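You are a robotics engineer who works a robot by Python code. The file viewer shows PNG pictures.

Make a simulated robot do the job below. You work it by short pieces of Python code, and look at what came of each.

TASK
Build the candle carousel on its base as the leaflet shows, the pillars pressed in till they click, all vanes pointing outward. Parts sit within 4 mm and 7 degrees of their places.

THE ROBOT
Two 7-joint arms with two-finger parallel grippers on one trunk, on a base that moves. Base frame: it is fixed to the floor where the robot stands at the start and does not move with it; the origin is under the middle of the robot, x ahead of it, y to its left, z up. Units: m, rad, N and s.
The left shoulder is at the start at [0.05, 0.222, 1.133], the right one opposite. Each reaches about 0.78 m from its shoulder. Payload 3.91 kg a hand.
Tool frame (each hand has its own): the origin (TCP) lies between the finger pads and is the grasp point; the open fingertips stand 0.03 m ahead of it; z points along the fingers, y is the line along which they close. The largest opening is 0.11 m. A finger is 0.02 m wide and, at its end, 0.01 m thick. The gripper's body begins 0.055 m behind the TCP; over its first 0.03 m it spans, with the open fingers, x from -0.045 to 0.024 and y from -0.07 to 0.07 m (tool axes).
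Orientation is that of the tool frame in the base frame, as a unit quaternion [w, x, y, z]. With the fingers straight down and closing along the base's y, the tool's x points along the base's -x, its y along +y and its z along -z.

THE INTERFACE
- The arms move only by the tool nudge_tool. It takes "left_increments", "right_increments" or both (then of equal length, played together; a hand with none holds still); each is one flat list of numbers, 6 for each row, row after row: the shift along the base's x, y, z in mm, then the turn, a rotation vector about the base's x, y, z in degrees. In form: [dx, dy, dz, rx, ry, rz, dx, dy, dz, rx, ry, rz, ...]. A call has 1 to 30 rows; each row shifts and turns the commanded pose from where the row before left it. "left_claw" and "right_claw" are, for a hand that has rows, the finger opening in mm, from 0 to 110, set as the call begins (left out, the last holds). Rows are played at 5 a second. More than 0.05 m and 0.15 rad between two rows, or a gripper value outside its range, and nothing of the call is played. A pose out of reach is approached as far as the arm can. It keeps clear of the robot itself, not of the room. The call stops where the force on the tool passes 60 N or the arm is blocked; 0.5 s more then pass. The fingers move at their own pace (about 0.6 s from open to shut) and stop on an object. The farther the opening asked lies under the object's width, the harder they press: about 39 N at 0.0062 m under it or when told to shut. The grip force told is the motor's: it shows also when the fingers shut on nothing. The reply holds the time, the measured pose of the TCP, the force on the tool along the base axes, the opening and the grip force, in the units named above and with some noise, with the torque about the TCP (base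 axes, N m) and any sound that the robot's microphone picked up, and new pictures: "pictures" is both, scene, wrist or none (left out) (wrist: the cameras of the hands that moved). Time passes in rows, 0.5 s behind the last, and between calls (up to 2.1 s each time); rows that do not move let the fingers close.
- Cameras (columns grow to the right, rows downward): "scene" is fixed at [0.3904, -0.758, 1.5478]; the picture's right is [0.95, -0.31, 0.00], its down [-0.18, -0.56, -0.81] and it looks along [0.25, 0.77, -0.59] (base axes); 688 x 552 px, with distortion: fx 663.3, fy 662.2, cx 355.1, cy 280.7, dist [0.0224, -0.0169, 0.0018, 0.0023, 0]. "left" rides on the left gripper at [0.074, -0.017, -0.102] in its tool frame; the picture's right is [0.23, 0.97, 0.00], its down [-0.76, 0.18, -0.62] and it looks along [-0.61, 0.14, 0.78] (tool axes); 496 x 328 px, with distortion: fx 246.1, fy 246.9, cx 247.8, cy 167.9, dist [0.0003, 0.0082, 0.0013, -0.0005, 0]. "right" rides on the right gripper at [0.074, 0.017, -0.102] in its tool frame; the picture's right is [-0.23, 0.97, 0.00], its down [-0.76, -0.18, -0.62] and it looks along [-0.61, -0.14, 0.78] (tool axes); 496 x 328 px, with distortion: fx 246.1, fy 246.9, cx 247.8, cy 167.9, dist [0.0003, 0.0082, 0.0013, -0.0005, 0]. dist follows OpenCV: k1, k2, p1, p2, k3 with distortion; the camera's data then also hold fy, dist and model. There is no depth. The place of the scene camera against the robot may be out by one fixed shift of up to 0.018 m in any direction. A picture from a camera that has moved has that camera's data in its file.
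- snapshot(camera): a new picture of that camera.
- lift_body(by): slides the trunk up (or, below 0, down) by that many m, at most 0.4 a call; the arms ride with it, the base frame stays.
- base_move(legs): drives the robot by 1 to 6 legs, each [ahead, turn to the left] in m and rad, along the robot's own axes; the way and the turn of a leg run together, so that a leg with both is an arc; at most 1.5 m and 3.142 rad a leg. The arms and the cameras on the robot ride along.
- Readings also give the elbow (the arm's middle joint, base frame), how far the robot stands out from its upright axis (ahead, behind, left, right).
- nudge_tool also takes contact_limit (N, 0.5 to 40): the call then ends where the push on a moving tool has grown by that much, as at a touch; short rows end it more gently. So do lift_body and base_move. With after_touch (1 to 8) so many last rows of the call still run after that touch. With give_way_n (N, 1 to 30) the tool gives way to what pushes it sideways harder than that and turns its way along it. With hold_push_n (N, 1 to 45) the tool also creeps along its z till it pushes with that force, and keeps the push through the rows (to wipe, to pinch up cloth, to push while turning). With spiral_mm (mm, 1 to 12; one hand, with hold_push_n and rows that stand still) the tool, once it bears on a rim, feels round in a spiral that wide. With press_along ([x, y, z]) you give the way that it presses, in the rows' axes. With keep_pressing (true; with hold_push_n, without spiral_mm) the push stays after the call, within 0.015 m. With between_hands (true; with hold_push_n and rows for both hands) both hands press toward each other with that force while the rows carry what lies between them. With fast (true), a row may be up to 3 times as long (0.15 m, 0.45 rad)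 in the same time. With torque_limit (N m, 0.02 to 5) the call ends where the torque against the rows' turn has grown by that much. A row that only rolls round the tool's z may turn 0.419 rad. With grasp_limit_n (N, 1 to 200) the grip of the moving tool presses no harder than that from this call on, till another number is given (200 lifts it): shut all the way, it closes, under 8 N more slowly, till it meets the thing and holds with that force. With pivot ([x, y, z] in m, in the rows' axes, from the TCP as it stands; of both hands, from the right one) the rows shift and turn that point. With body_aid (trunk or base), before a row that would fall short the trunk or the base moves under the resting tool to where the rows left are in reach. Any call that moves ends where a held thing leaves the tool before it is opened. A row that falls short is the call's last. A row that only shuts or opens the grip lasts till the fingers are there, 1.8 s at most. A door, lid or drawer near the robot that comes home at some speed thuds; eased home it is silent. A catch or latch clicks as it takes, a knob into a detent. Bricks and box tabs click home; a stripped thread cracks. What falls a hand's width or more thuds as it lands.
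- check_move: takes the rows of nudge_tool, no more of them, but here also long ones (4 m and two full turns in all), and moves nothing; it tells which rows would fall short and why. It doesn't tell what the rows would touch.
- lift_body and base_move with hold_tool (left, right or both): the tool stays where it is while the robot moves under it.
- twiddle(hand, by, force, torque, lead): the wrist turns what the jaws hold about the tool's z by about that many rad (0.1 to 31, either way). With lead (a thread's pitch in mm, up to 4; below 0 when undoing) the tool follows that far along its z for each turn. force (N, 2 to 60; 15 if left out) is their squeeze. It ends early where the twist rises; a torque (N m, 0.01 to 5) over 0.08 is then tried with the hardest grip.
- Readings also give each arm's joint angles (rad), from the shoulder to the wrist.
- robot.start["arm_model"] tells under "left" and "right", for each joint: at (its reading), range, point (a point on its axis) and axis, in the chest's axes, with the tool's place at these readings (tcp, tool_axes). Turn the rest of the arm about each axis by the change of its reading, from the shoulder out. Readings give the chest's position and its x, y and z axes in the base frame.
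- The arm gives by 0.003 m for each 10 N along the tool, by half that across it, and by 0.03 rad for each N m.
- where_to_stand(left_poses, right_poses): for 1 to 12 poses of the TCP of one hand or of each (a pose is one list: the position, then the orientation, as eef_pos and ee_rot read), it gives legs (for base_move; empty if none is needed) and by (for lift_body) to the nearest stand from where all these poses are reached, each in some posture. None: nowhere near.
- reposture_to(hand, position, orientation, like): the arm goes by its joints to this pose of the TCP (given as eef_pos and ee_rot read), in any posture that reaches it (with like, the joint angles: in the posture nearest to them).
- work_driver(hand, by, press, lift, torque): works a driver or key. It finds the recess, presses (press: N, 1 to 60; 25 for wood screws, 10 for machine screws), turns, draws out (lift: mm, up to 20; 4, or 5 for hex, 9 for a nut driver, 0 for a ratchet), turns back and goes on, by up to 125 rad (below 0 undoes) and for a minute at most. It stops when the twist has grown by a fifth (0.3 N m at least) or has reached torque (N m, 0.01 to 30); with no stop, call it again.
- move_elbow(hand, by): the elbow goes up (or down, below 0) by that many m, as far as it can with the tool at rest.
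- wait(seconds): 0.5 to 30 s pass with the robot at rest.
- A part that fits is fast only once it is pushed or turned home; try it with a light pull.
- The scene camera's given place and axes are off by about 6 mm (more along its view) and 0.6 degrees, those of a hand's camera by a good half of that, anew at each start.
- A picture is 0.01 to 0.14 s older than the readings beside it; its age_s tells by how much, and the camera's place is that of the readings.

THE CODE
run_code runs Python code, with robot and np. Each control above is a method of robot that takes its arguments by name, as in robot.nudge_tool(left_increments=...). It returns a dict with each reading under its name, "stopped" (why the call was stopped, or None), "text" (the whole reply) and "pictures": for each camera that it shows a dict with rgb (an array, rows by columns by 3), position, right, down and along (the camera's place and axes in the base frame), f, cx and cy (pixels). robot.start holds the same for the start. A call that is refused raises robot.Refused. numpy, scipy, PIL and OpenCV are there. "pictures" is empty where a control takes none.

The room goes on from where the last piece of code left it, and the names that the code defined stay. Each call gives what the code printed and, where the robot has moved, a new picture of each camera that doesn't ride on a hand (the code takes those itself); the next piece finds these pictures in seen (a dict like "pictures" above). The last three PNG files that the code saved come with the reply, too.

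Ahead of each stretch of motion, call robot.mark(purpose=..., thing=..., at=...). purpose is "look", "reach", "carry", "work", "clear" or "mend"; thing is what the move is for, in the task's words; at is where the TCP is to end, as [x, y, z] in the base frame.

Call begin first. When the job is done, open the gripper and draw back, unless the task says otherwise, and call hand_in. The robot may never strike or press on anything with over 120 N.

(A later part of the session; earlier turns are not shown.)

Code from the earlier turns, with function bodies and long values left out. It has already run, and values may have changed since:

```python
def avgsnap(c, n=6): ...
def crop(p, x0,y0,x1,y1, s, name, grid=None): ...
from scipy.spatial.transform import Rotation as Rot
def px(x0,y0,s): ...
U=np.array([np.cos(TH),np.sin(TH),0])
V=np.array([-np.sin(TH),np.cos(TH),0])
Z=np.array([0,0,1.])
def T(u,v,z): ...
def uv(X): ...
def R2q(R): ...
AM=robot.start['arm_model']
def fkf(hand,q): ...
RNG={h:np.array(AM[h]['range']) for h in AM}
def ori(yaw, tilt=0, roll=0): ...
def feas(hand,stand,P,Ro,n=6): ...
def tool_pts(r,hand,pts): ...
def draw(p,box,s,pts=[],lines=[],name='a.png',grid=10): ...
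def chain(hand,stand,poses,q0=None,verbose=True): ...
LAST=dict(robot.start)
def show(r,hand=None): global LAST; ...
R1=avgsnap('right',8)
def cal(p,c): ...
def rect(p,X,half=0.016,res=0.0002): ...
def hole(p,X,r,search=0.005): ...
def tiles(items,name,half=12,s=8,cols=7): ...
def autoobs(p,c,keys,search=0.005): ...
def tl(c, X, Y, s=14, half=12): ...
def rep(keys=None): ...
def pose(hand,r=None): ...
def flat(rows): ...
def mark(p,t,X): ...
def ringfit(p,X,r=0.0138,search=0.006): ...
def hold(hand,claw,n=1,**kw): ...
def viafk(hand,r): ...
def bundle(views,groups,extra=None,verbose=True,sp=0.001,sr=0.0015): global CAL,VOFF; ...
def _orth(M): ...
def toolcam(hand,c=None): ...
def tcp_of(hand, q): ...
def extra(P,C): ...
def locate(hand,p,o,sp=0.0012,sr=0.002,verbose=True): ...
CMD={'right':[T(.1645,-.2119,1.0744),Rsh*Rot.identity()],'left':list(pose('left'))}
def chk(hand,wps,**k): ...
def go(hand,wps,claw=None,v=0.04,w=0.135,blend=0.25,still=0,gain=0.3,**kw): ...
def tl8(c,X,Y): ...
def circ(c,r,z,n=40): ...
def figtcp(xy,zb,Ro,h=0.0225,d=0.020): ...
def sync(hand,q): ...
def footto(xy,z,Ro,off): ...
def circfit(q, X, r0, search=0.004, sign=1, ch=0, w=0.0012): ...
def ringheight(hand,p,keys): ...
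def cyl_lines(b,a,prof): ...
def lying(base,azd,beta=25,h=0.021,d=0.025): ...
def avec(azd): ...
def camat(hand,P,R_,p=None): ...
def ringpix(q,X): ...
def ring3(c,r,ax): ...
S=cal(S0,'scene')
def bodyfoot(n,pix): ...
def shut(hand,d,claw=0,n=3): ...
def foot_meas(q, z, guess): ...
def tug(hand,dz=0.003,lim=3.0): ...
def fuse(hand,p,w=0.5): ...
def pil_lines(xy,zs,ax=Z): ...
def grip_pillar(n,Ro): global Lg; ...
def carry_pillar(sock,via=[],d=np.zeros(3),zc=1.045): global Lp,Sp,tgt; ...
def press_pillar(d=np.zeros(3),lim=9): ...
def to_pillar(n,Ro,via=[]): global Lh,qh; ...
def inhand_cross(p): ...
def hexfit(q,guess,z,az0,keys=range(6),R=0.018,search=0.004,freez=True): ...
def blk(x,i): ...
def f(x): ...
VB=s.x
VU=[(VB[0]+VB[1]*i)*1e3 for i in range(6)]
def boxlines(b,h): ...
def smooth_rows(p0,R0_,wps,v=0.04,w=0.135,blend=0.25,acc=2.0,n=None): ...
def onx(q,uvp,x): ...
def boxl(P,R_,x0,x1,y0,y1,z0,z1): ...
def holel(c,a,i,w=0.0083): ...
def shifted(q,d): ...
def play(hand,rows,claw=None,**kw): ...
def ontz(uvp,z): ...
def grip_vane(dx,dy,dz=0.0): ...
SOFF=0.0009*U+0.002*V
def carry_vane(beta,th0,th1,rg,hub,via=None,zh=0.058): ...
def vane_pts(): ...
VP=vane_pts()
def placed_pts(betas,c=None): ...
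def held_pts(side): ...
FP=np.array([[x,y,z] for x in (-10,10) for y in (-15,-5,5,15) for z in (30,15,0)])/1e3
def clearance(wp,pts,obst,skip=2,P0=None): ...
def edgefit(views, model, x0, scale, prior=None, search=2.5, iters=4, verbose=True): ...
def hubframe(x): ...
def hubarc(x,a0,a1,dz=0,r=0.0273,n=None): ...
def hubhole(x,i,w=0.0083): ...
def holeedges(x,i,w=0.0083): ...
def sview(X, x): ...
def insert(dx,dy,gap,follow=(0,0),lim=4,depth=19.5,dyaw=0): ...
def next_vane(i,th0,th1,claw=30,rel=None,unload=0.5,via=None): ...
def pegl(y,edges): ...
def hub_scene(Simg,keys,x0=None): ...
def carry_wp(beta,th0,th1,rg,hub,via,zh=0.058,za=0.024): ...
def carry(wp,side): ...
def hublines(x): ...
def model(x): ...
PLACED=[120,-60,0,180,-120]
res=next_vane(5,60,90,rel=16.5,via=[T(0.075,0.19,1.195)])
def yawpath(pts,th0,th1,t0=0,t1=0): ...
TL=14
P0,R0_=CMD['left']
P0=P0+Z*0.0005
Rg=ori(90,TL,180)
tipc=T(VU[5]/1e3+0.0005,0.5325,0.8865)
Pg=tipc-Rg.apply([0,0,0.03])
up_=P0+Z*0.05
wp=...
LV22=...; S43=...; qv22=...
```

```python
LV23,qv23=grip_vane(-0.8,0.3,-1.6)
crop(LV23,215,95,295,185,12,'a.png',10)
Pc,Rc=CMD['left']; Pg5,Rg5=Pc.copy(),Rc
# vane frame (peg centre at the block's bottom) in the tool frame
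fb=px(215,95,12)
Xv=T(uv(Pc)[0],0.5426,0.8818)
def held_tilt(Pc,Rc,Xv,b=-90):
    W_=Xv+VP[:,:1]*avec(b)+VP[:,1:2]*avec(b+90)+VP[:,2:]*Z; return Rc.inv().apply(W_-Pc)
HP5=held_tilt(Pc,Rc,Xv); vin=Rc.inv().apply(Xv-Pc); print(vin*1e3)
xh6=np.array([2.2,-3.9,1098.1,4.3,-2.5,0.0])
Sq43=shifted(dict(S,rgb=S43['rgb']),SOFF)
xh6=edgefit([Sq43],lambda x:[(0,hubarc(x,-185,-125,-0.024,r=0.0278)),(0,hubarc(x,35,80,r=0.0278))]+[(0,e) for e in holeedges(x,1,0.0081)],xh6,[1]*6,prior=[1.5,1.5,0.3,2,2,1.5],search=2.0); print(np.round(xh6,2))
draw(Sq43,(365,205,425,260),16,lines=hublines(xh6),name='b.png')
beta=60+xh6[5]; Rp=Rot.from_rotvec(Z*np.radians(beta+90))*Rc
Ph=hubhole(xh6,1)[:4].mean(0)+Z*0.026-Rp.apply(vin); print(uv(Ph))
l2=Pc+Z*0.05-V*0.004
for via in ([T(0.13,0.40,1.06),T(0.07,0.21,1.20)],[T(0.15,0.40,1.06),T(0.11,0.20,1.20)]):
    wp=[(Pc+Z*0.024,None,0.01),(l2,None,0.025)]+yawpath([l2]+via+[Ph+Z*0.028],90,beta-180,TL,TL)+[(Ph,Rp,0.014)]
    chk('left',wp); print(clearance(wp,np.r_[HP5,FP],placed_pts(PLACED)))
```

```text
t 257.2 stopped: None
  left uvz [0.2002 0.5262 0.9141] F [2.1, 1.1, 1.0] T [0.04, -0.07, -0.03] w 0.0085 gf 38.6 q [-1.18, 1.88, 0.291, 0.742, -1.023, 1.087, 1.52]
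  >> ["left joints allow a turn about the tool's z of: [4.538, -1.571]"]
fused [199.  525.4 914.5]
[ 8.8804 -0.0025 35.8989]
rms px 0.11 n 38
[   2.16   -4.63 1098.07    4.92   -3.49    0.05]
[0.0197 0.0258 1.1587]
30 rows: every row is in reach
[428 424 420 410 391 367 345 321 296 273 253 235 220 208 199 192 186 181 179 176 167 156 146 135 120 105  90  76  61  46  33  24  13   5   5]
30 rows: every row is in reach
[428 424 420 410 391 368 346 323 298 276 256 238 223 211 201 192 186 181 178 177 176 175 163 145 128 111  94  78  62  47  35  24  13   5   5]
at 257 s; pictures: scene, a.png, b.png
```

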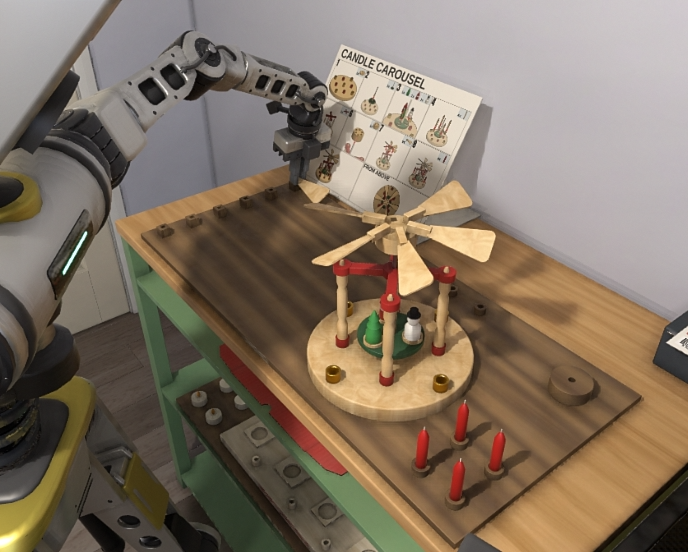

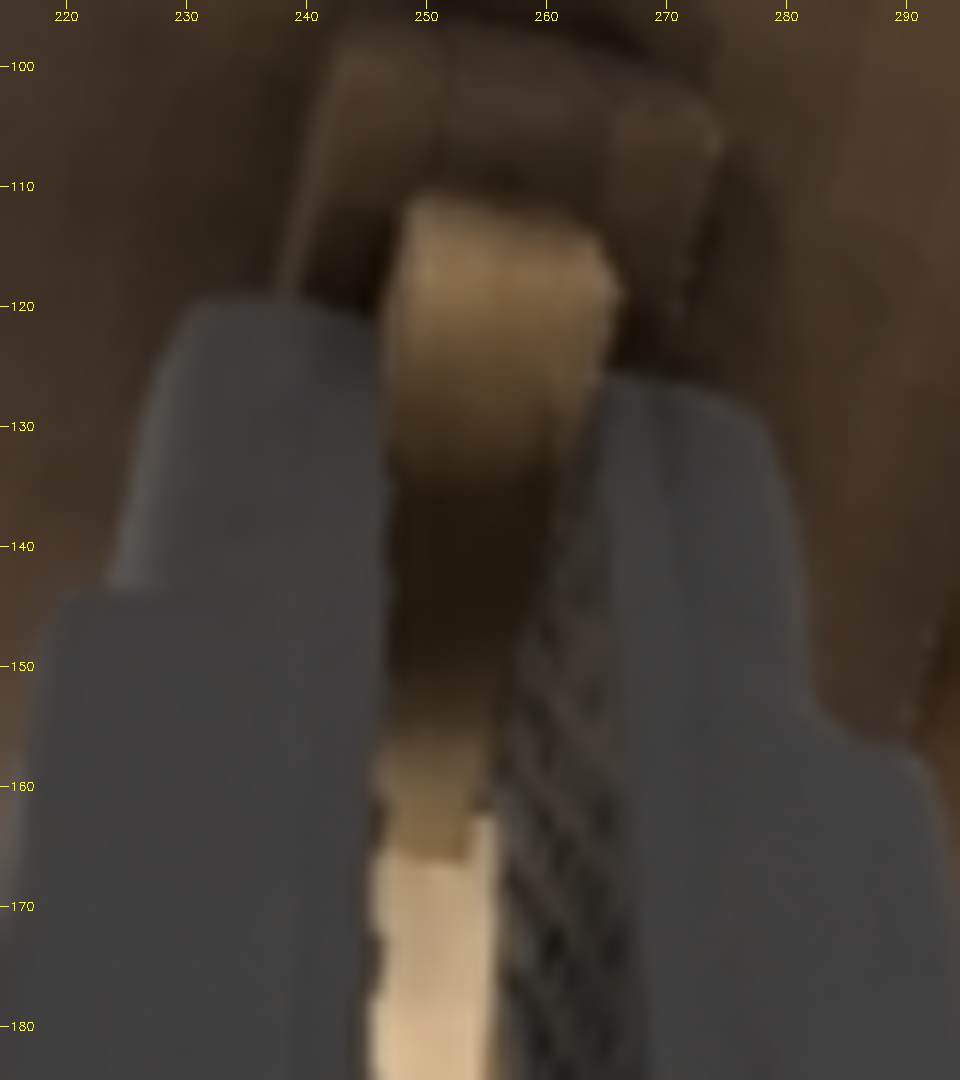

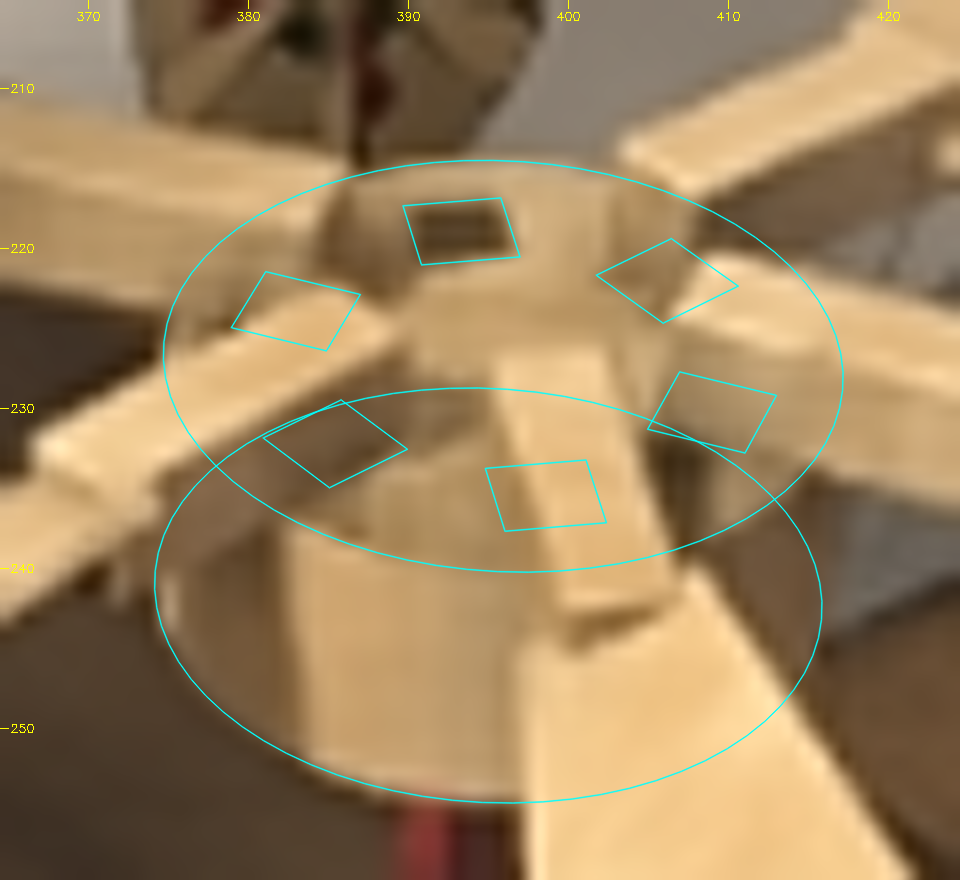

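```python
l1=Pc+Z*0.026
wpa=[(l1,None,0.011)]+yawpath([l1,Pc+Z*0.06-V*0.01-U*0.005,T(0.14,0.40,1.06),T(0.09,0.205,1.20),Ph+Z*0.028],90,beta-180,TL,TL)
rows=smooth_rows(Pc,Rc,wpa,w=0.147,n=30); print(len(smooth_rows(Pc,Rc,wpa,w=0.147)),np.linalg.norm(rows[:,3:],axis=1).max(),np.linalg.norm(rows[:,:3],axis=1).max()); print(np.round(rows[:6],1))
print(robot.check_move(left_increments=flat(rows))['text'])
print(clearance(wpa,np.r_[HP5,FP],placed_pts(PLACED)))
```

```text
30 8.200030069033192 24.50411867793984
[[  0.    0.    2.7   0.    0.   -0. ]
 [  0.    0.    8.    0.    0.    0. ]
 [ -0.   -0.1  10.9   0.   -0.   -0.1]
 [ -0.4  -4.3  18.    0.1  -0.   -4.6]
 [ -1.  -10.8  21.3   0.1  -0.   -8.2]
 [ -1.5 -19.1  14.6   0.   -0.   -8.2]]
every row is in reach
[428 424 419 405 386 365 340 314 291 270 251 235 222 211 203 195 190 186 183 179 170 160 149 135 118 101  84  67  49  35  27  26]
at 257 s; pictures: scene
```

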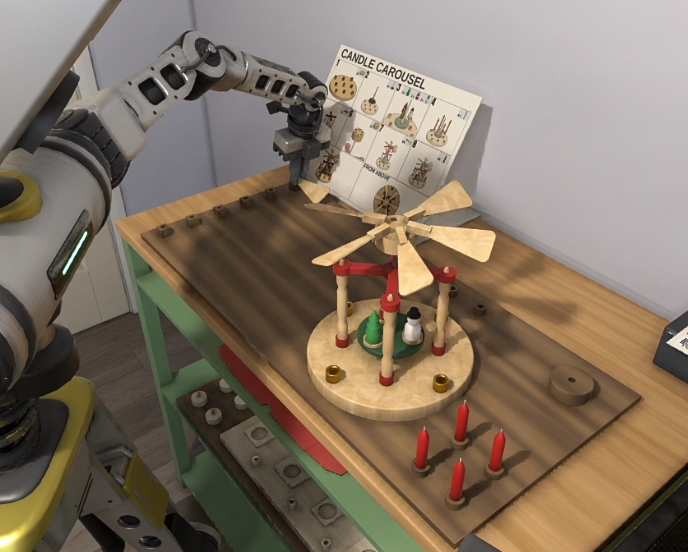

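```python
mark('carry','last vane',Ph)
r=play('left',rows); P,R_=pose('left'); CMD['left']=[0.5*(P+wpa[-1][0]),wpa[-1][1]]
if not r['stopped']:
    r=go('left',[(Ph,Rp,0.014)])
LV24=avgsnap('left',8); S44=avgsnap('scene',8)
qv24=fuse('left',LV24); Pc,Rc=CMD['left']
def pegtilt(Pc,Rc,d=(0,0,0)):
    # vane frame: x towards the root (camera side), y, z down
    Rv=Rc*Rg5.inv()*ori(90,0,180); O=Pc+Rc.apply(vin)+Rv.apply(np.array(d)/1e3); return O,Rv
O,Rv=pegtilt(Pc,Rc); pg=boxl(O,Rv,-3.9,3.9,-3.9,3.9,0,17.8)+boxl(O,Rv,-26.5,3.9,-4.8,4.8,-12.3,0)[:1]
Sq44=shifted(dict(S,rgb=S44['rgb']),SOFF)
draw(qv24,(205,35,315,175),8,lines=hublines(xh6)+pg,name='a.png'); crop(LV24,205,35,315,175,8,'c.png',10)
draw(Sq44,(365,185,430,245),17,lines=hublines(xh6)+pg,name='b.png')
```

```text
t 263.7 stopped: None
  left uvz [0.0172 0.0274 1.1865] F [-0.2, 0.3, 0.7] T [-0.01, -0.05, -0.03] w 0.0085 gf 38.9 q [-0.56, 2.393, 0.721, 1.644, -0.712, 1.358, -0.925]
  >> ["left joints allow a turn about the tool's z of: [2.269, -4.014]"]
t 264.7 stopped: None
  left uvz [0.0205 0.0267 1.1583] F [-0.2, 0.1, 0.1] T [0.0, -0.05, -0.02] w 0.0085 gf 39.3 q [-0.599, 2.377, 0.696, 1.682, -0.745, 1.286, -0.932]
  >> ["left joints allow a turn about the tool's z of: [2.269, -4.014]"]
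  off mm [ 0.8  0.9 -0.4] deg [-0.21 -0.    0.14]
fused [  20.7   26.3 1158.4]
at 265 s; pictures: scene, a.png, c.png, b.png
```

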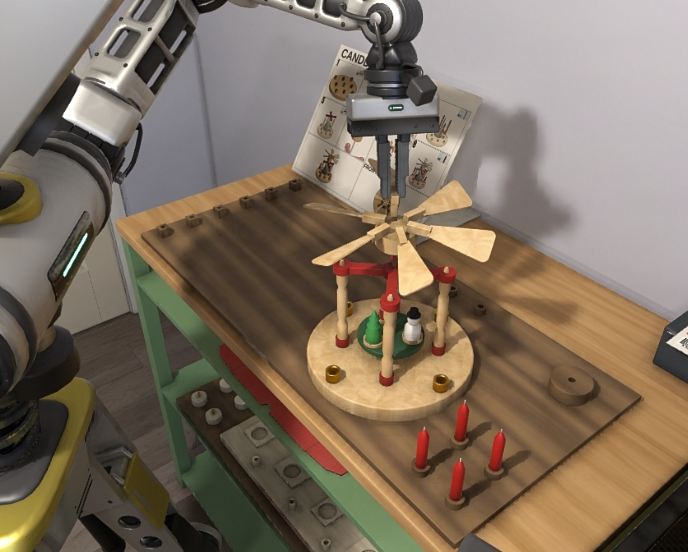

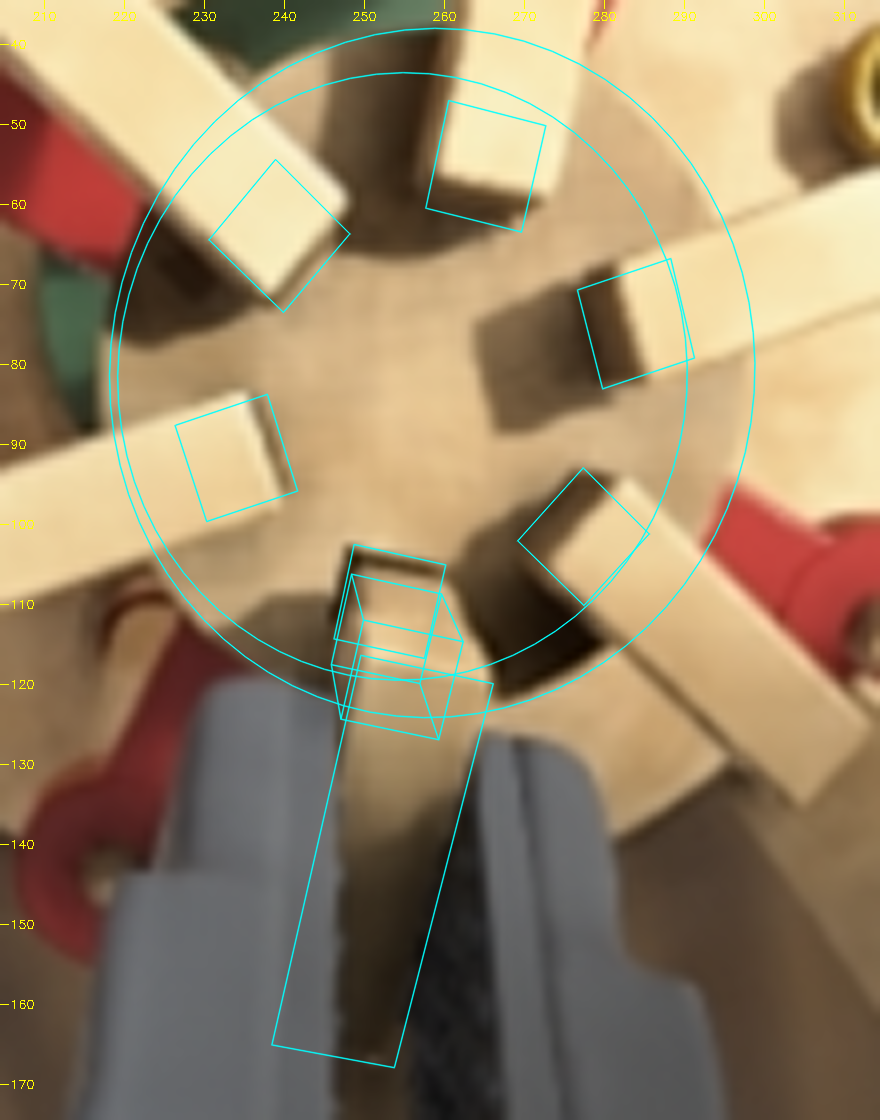

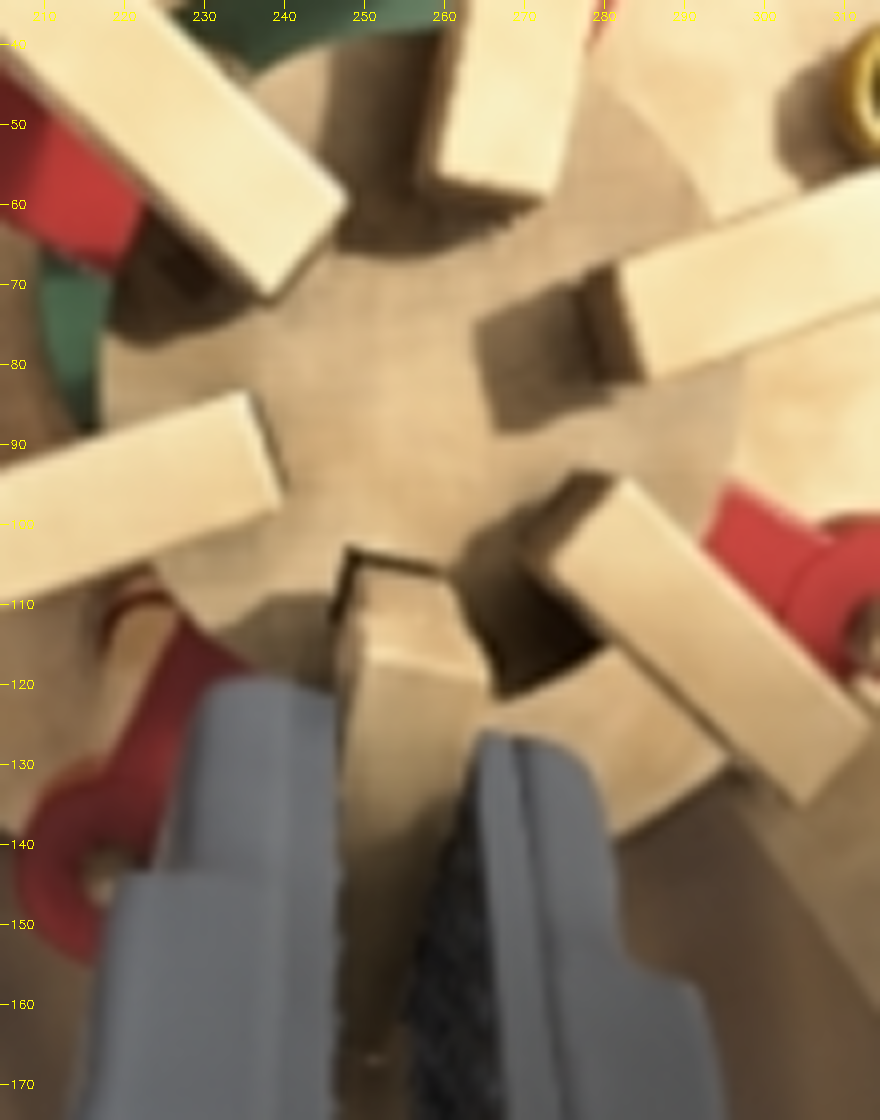

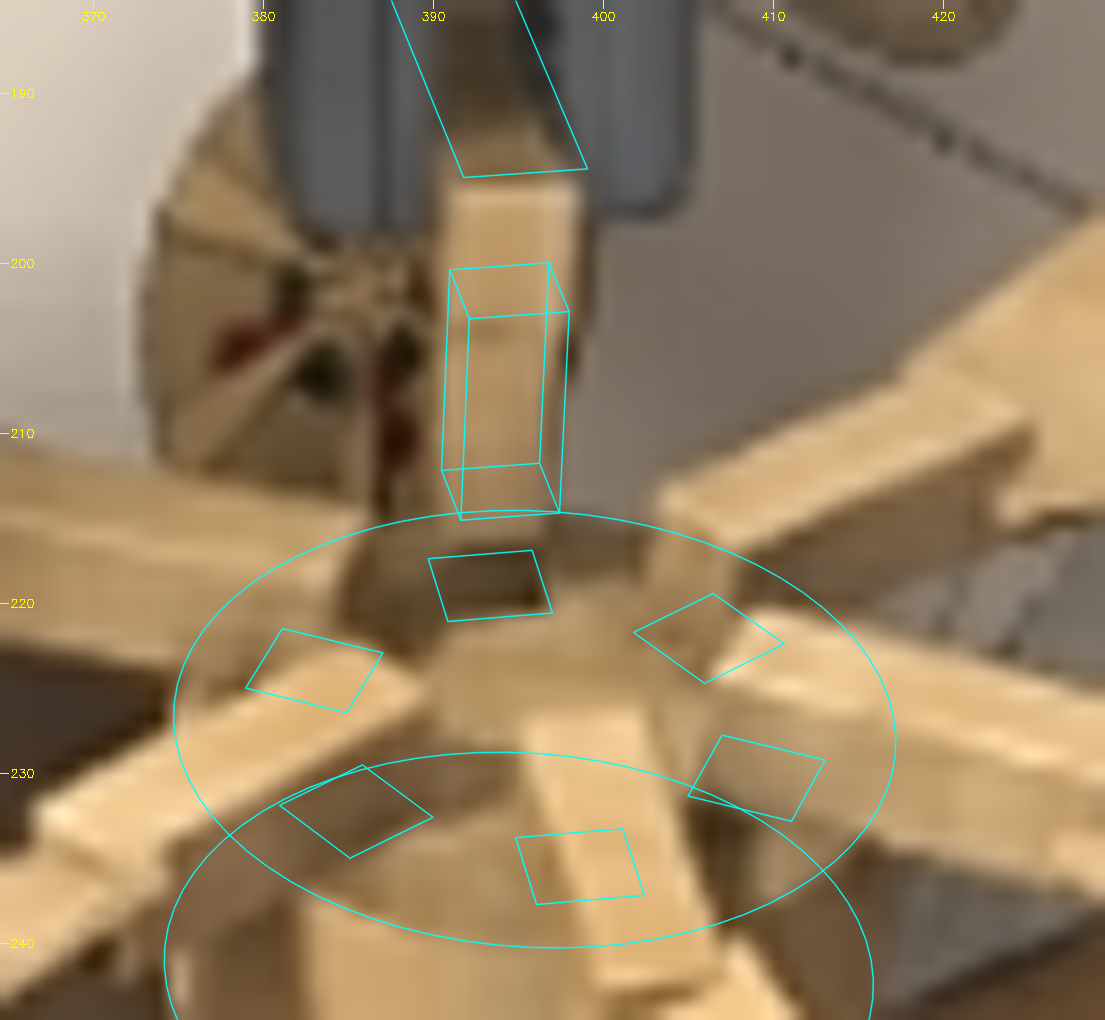

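```python
def model(x):
    h=hubhole(x,1,0.0081)
    m=[(0,hubarc(x,-108,-78,r=0.0277)),(0,hubarc(x,-42,-22,r=0.0277)),(0,hubarc(x,15,30,r=0.0277,n=4)),(0,hubarc(x,140,160,r=0.0277)),(0,hubarc(x,-160,-140,r=0.0277)),(0,hubarc(x,82,100,r=0.0277))]
    return m
xh=edgefit([qv24],model,xh6+np.array([0.6,-0.3,0,0,0,0]),[1]*6,prior=[2,2,0.7,0.7,0.7,0.7],search=1.8); print(np.round(xh,2))
O,Rv=pegtilt(Pc,Rc,(0.75,0.1,0)); pg=boxl(O,Rv,-3.9,3.9,-3.9,3.9,0,17.8)+boxl(O,Rv,-26.5,3.9,-4.8,4.8,-12.3,0)[:1]
print('hole rel. peg top',np.round(Rv.inv().apply(hubhole(xh,1)[:4].mean(0)-O)*1e3,2), 'vane axes',np.round(np.degrees((Rv*ori(beta-180,0,180).inv()).as_rotvec()),2))
draw(qv24,(238,95,275,128),28,lines=[hubhole(xh,1)]+pg,name='a.png'); crop(LV24,238,95,275,128,28,'c.png',10)
draw(qv24,(205,35,315,135),9,lines=hublines(xh)[:1]+hublines(xh)[2:],name='b.png')
```

```text
rms px 0.18 n 31
[   2.95   -5.01 1098.14    4.77   -3.46    0.05]
hole rel. peg top [ 0.02 -0.31 25.72] vane axes [-0.11 -0.03  0.1 ]
at 265 s; pictures: a.png, c.png, b.png
```

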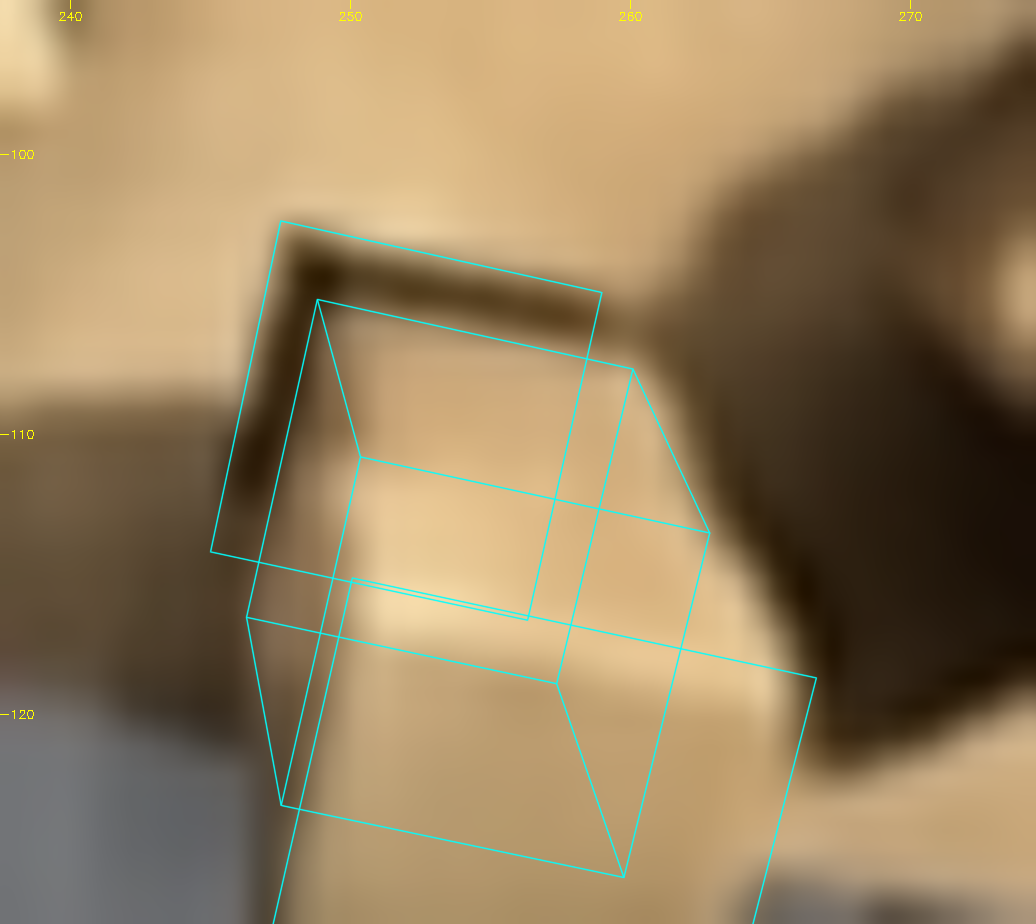

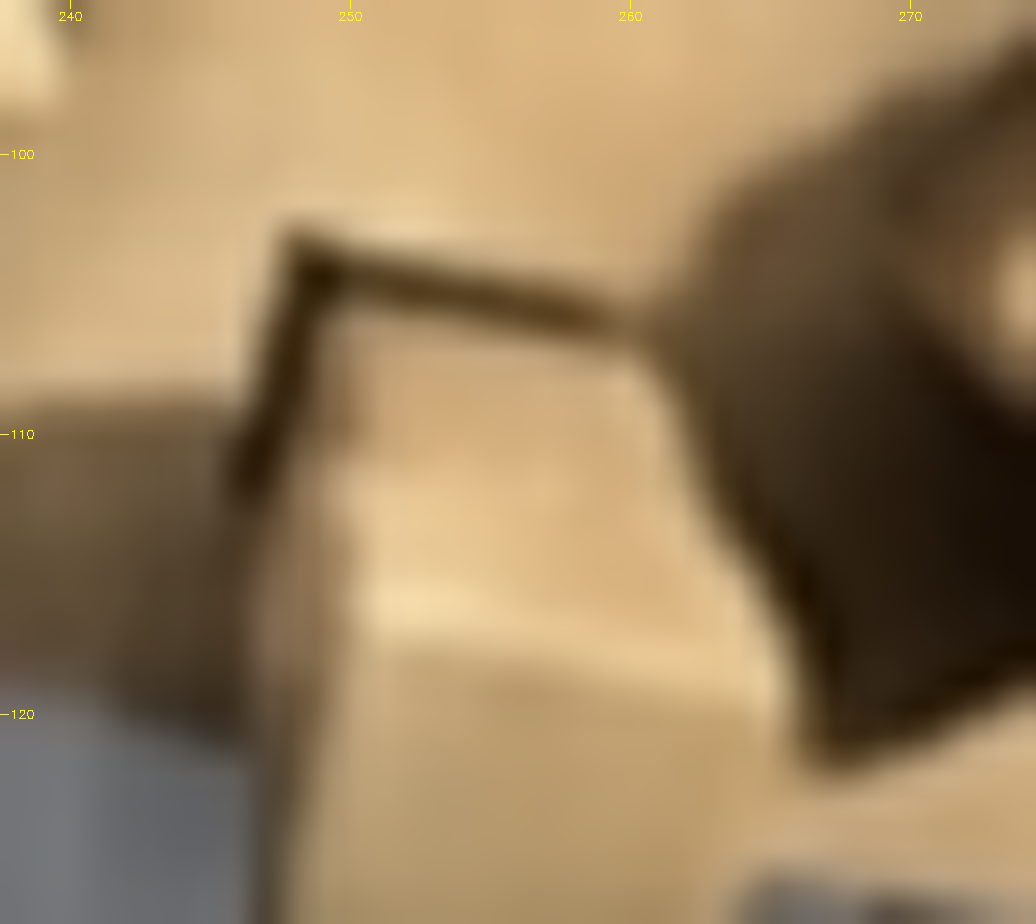

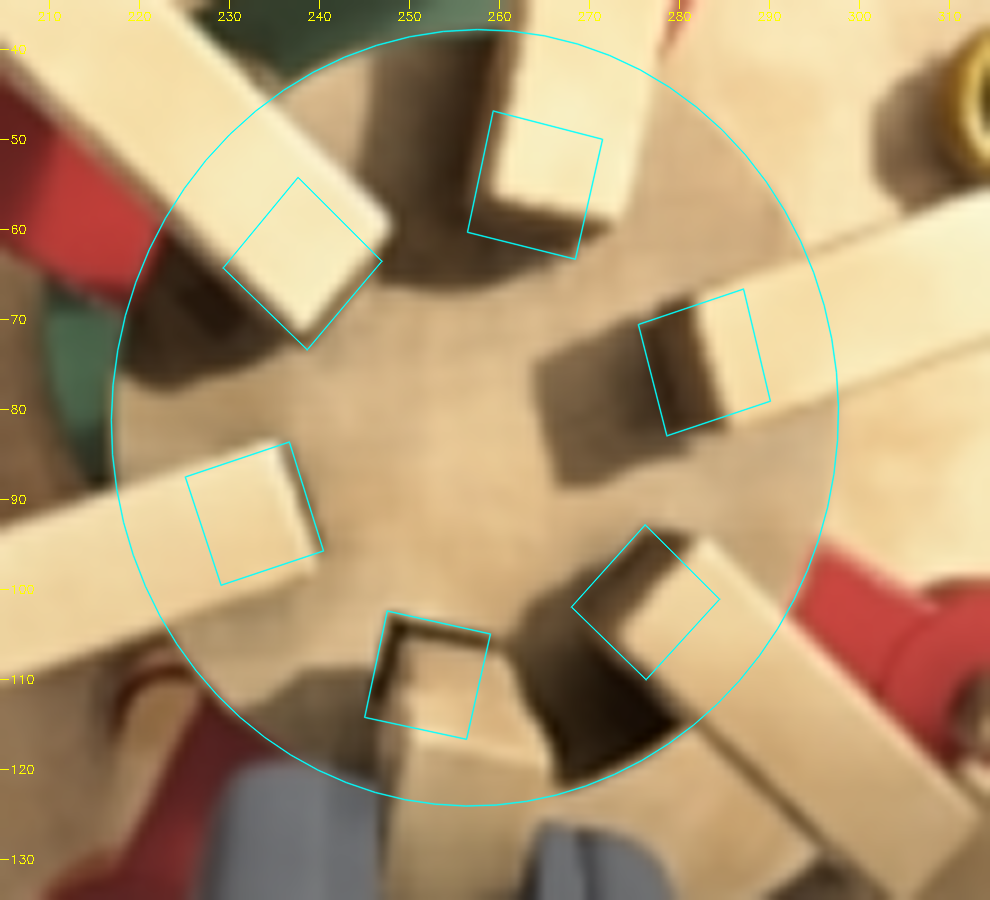

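```python
LV25,S45=insert(-0.2,-0.25,7.7,follow=(-1.5,0),depth=21)
crop(LV25,190,30,330,170,7,'b.png',10)
crop(S45,290,170,510,300,6,'c.png',10)
```

```text
t 268.2 stopped: stopped in row 15 (left hand): the force on the tool changed by as much as was asked; the commanded pose now lies on the row's line, as far along as the tool got
  left uvz [0.0209 0.027  1.1312] F [0.2, 0.4, 1.4] T [-0.03, -0.06, 0.03] w 0.0085 gf 39.5 q [-0.628, 2.361, 0.668, 1.726, -0.778, 1.22, -0.929]
  >> ["left joints allow a turn about the tool's z of: [2.269, -4.014]", "stopped in row 15 (left hand): the force on the tool changed by as much as was asked; the commanded pose now lies on the row's line, as far along as the tool got"]
  off mm [-0.8 -0.6  3. ] deg [-0.11 -0.14  0.06]
went down 27.2 of 25.7
at 268 s; pictures: scene, b.png, c.png
```

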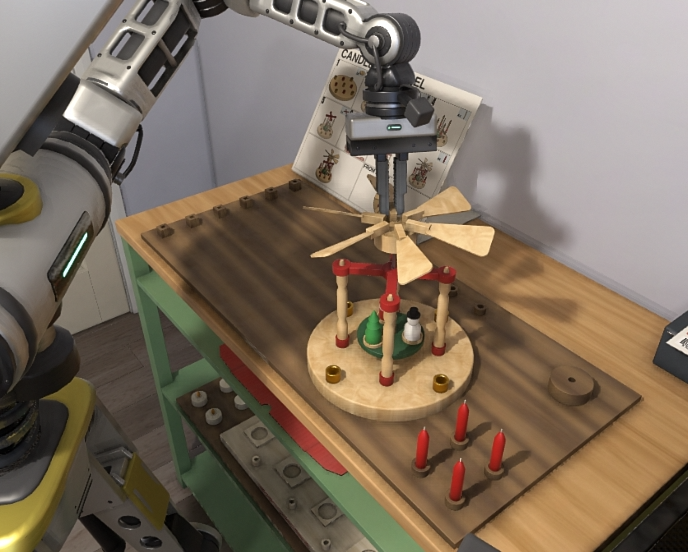

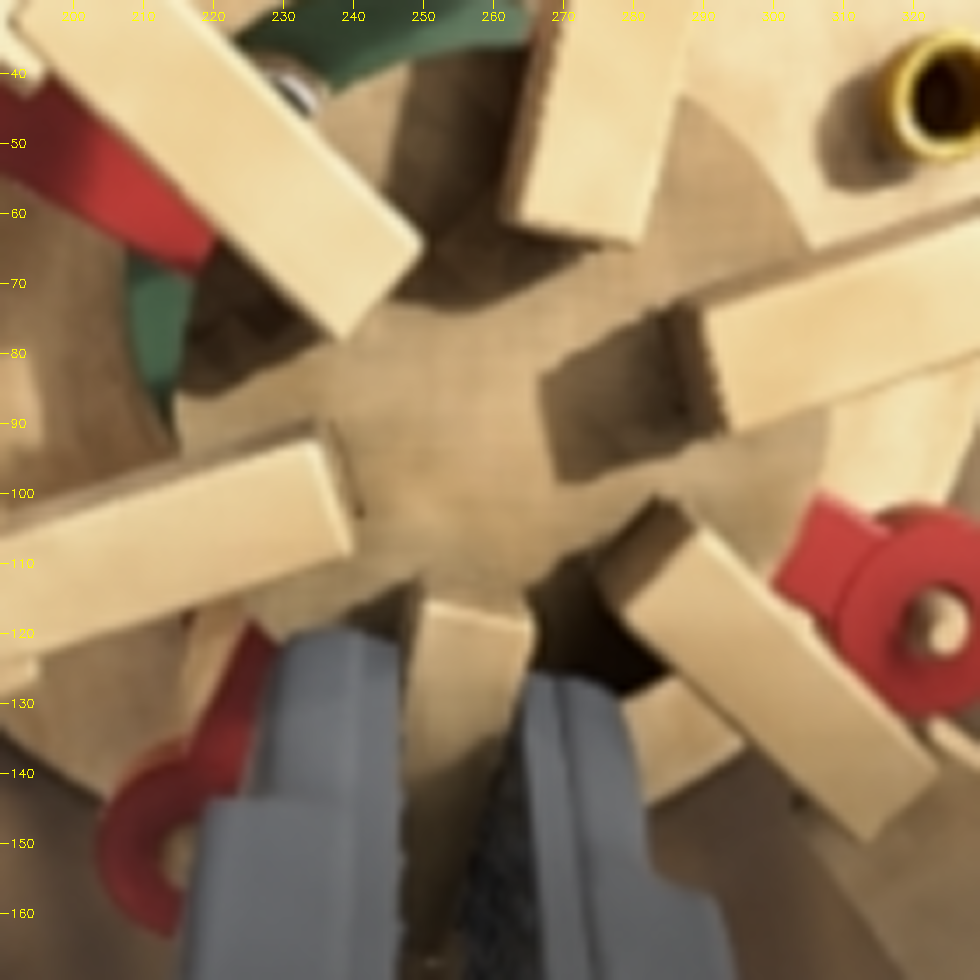

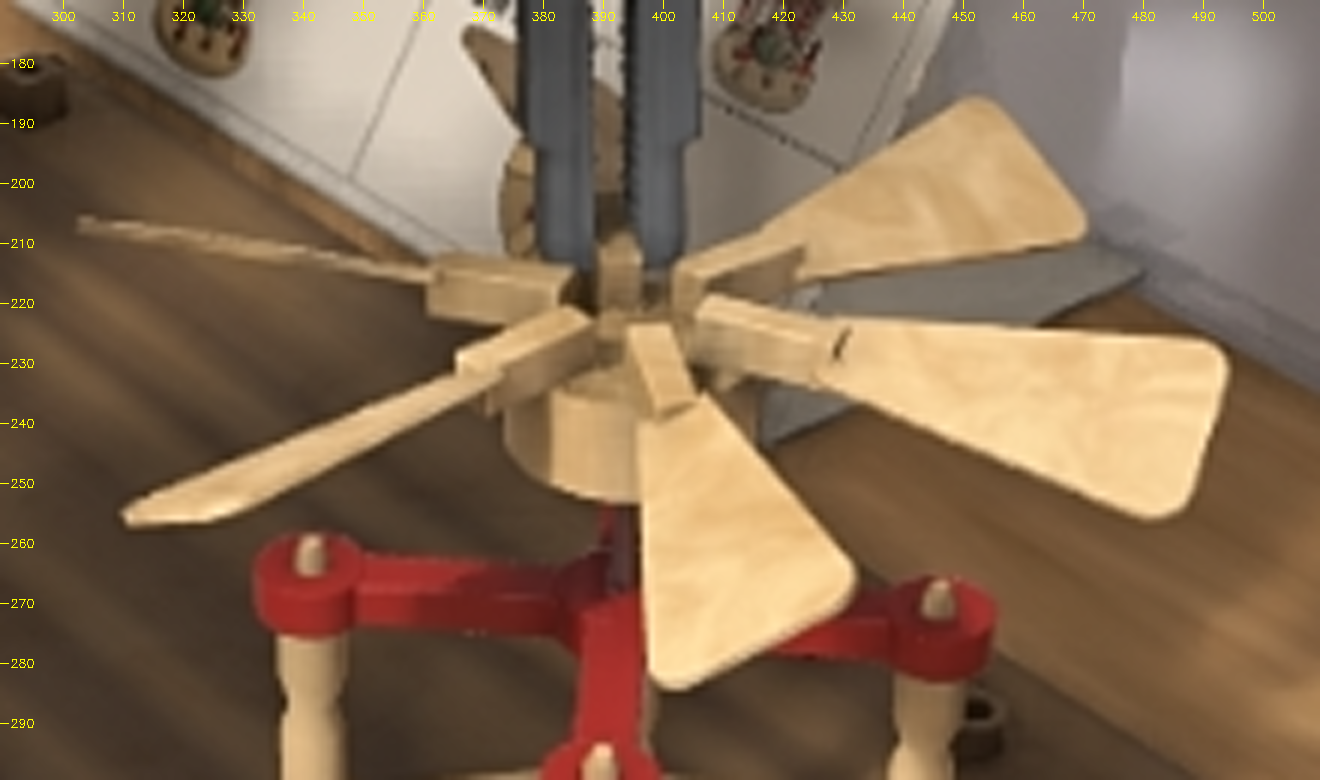

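```python
RR=avgsnap('right',6)
crop(RR,0,0,496,328,3,'a.png',50)
crop(S45,400,385,530,525,8,'b.png',10)
crop(R1,0,0,496,328,3,'c.png',50)
print(RNG['right']); print([ (np.round(p,3)) for p in fkf('right',np.array(AM['right']['at']))[2]], fkf('right',np.array(AM['right']['at']))[0])
```

```text
[[-1.1519  2.9671]
 [-0.4014  2.5656]
 [-2.5656  2.5656]
 [ 0.0349  2.5133]
 [-2.8623  2.8623]
 [-2.0071  2.0071]
 [-3.002   3.002 ]]
[array([ 0.05 , -0.158,  0.   ]), array([ 0.05 , -0.222,  0.   ]), array([ 0.124, -0.27 ,  0.017]), array([ 0.304, -0.364,  0.067]), array([ 0.342, -0.291,  0.112]), array([ 0.386, -0.119,  0.195]), array([ 0.386, -0.119,  0.14 ])] [ 0.3854 -0.1188  0.005 ]
at 268 s; pictures: a.png, b.png, c.png
```

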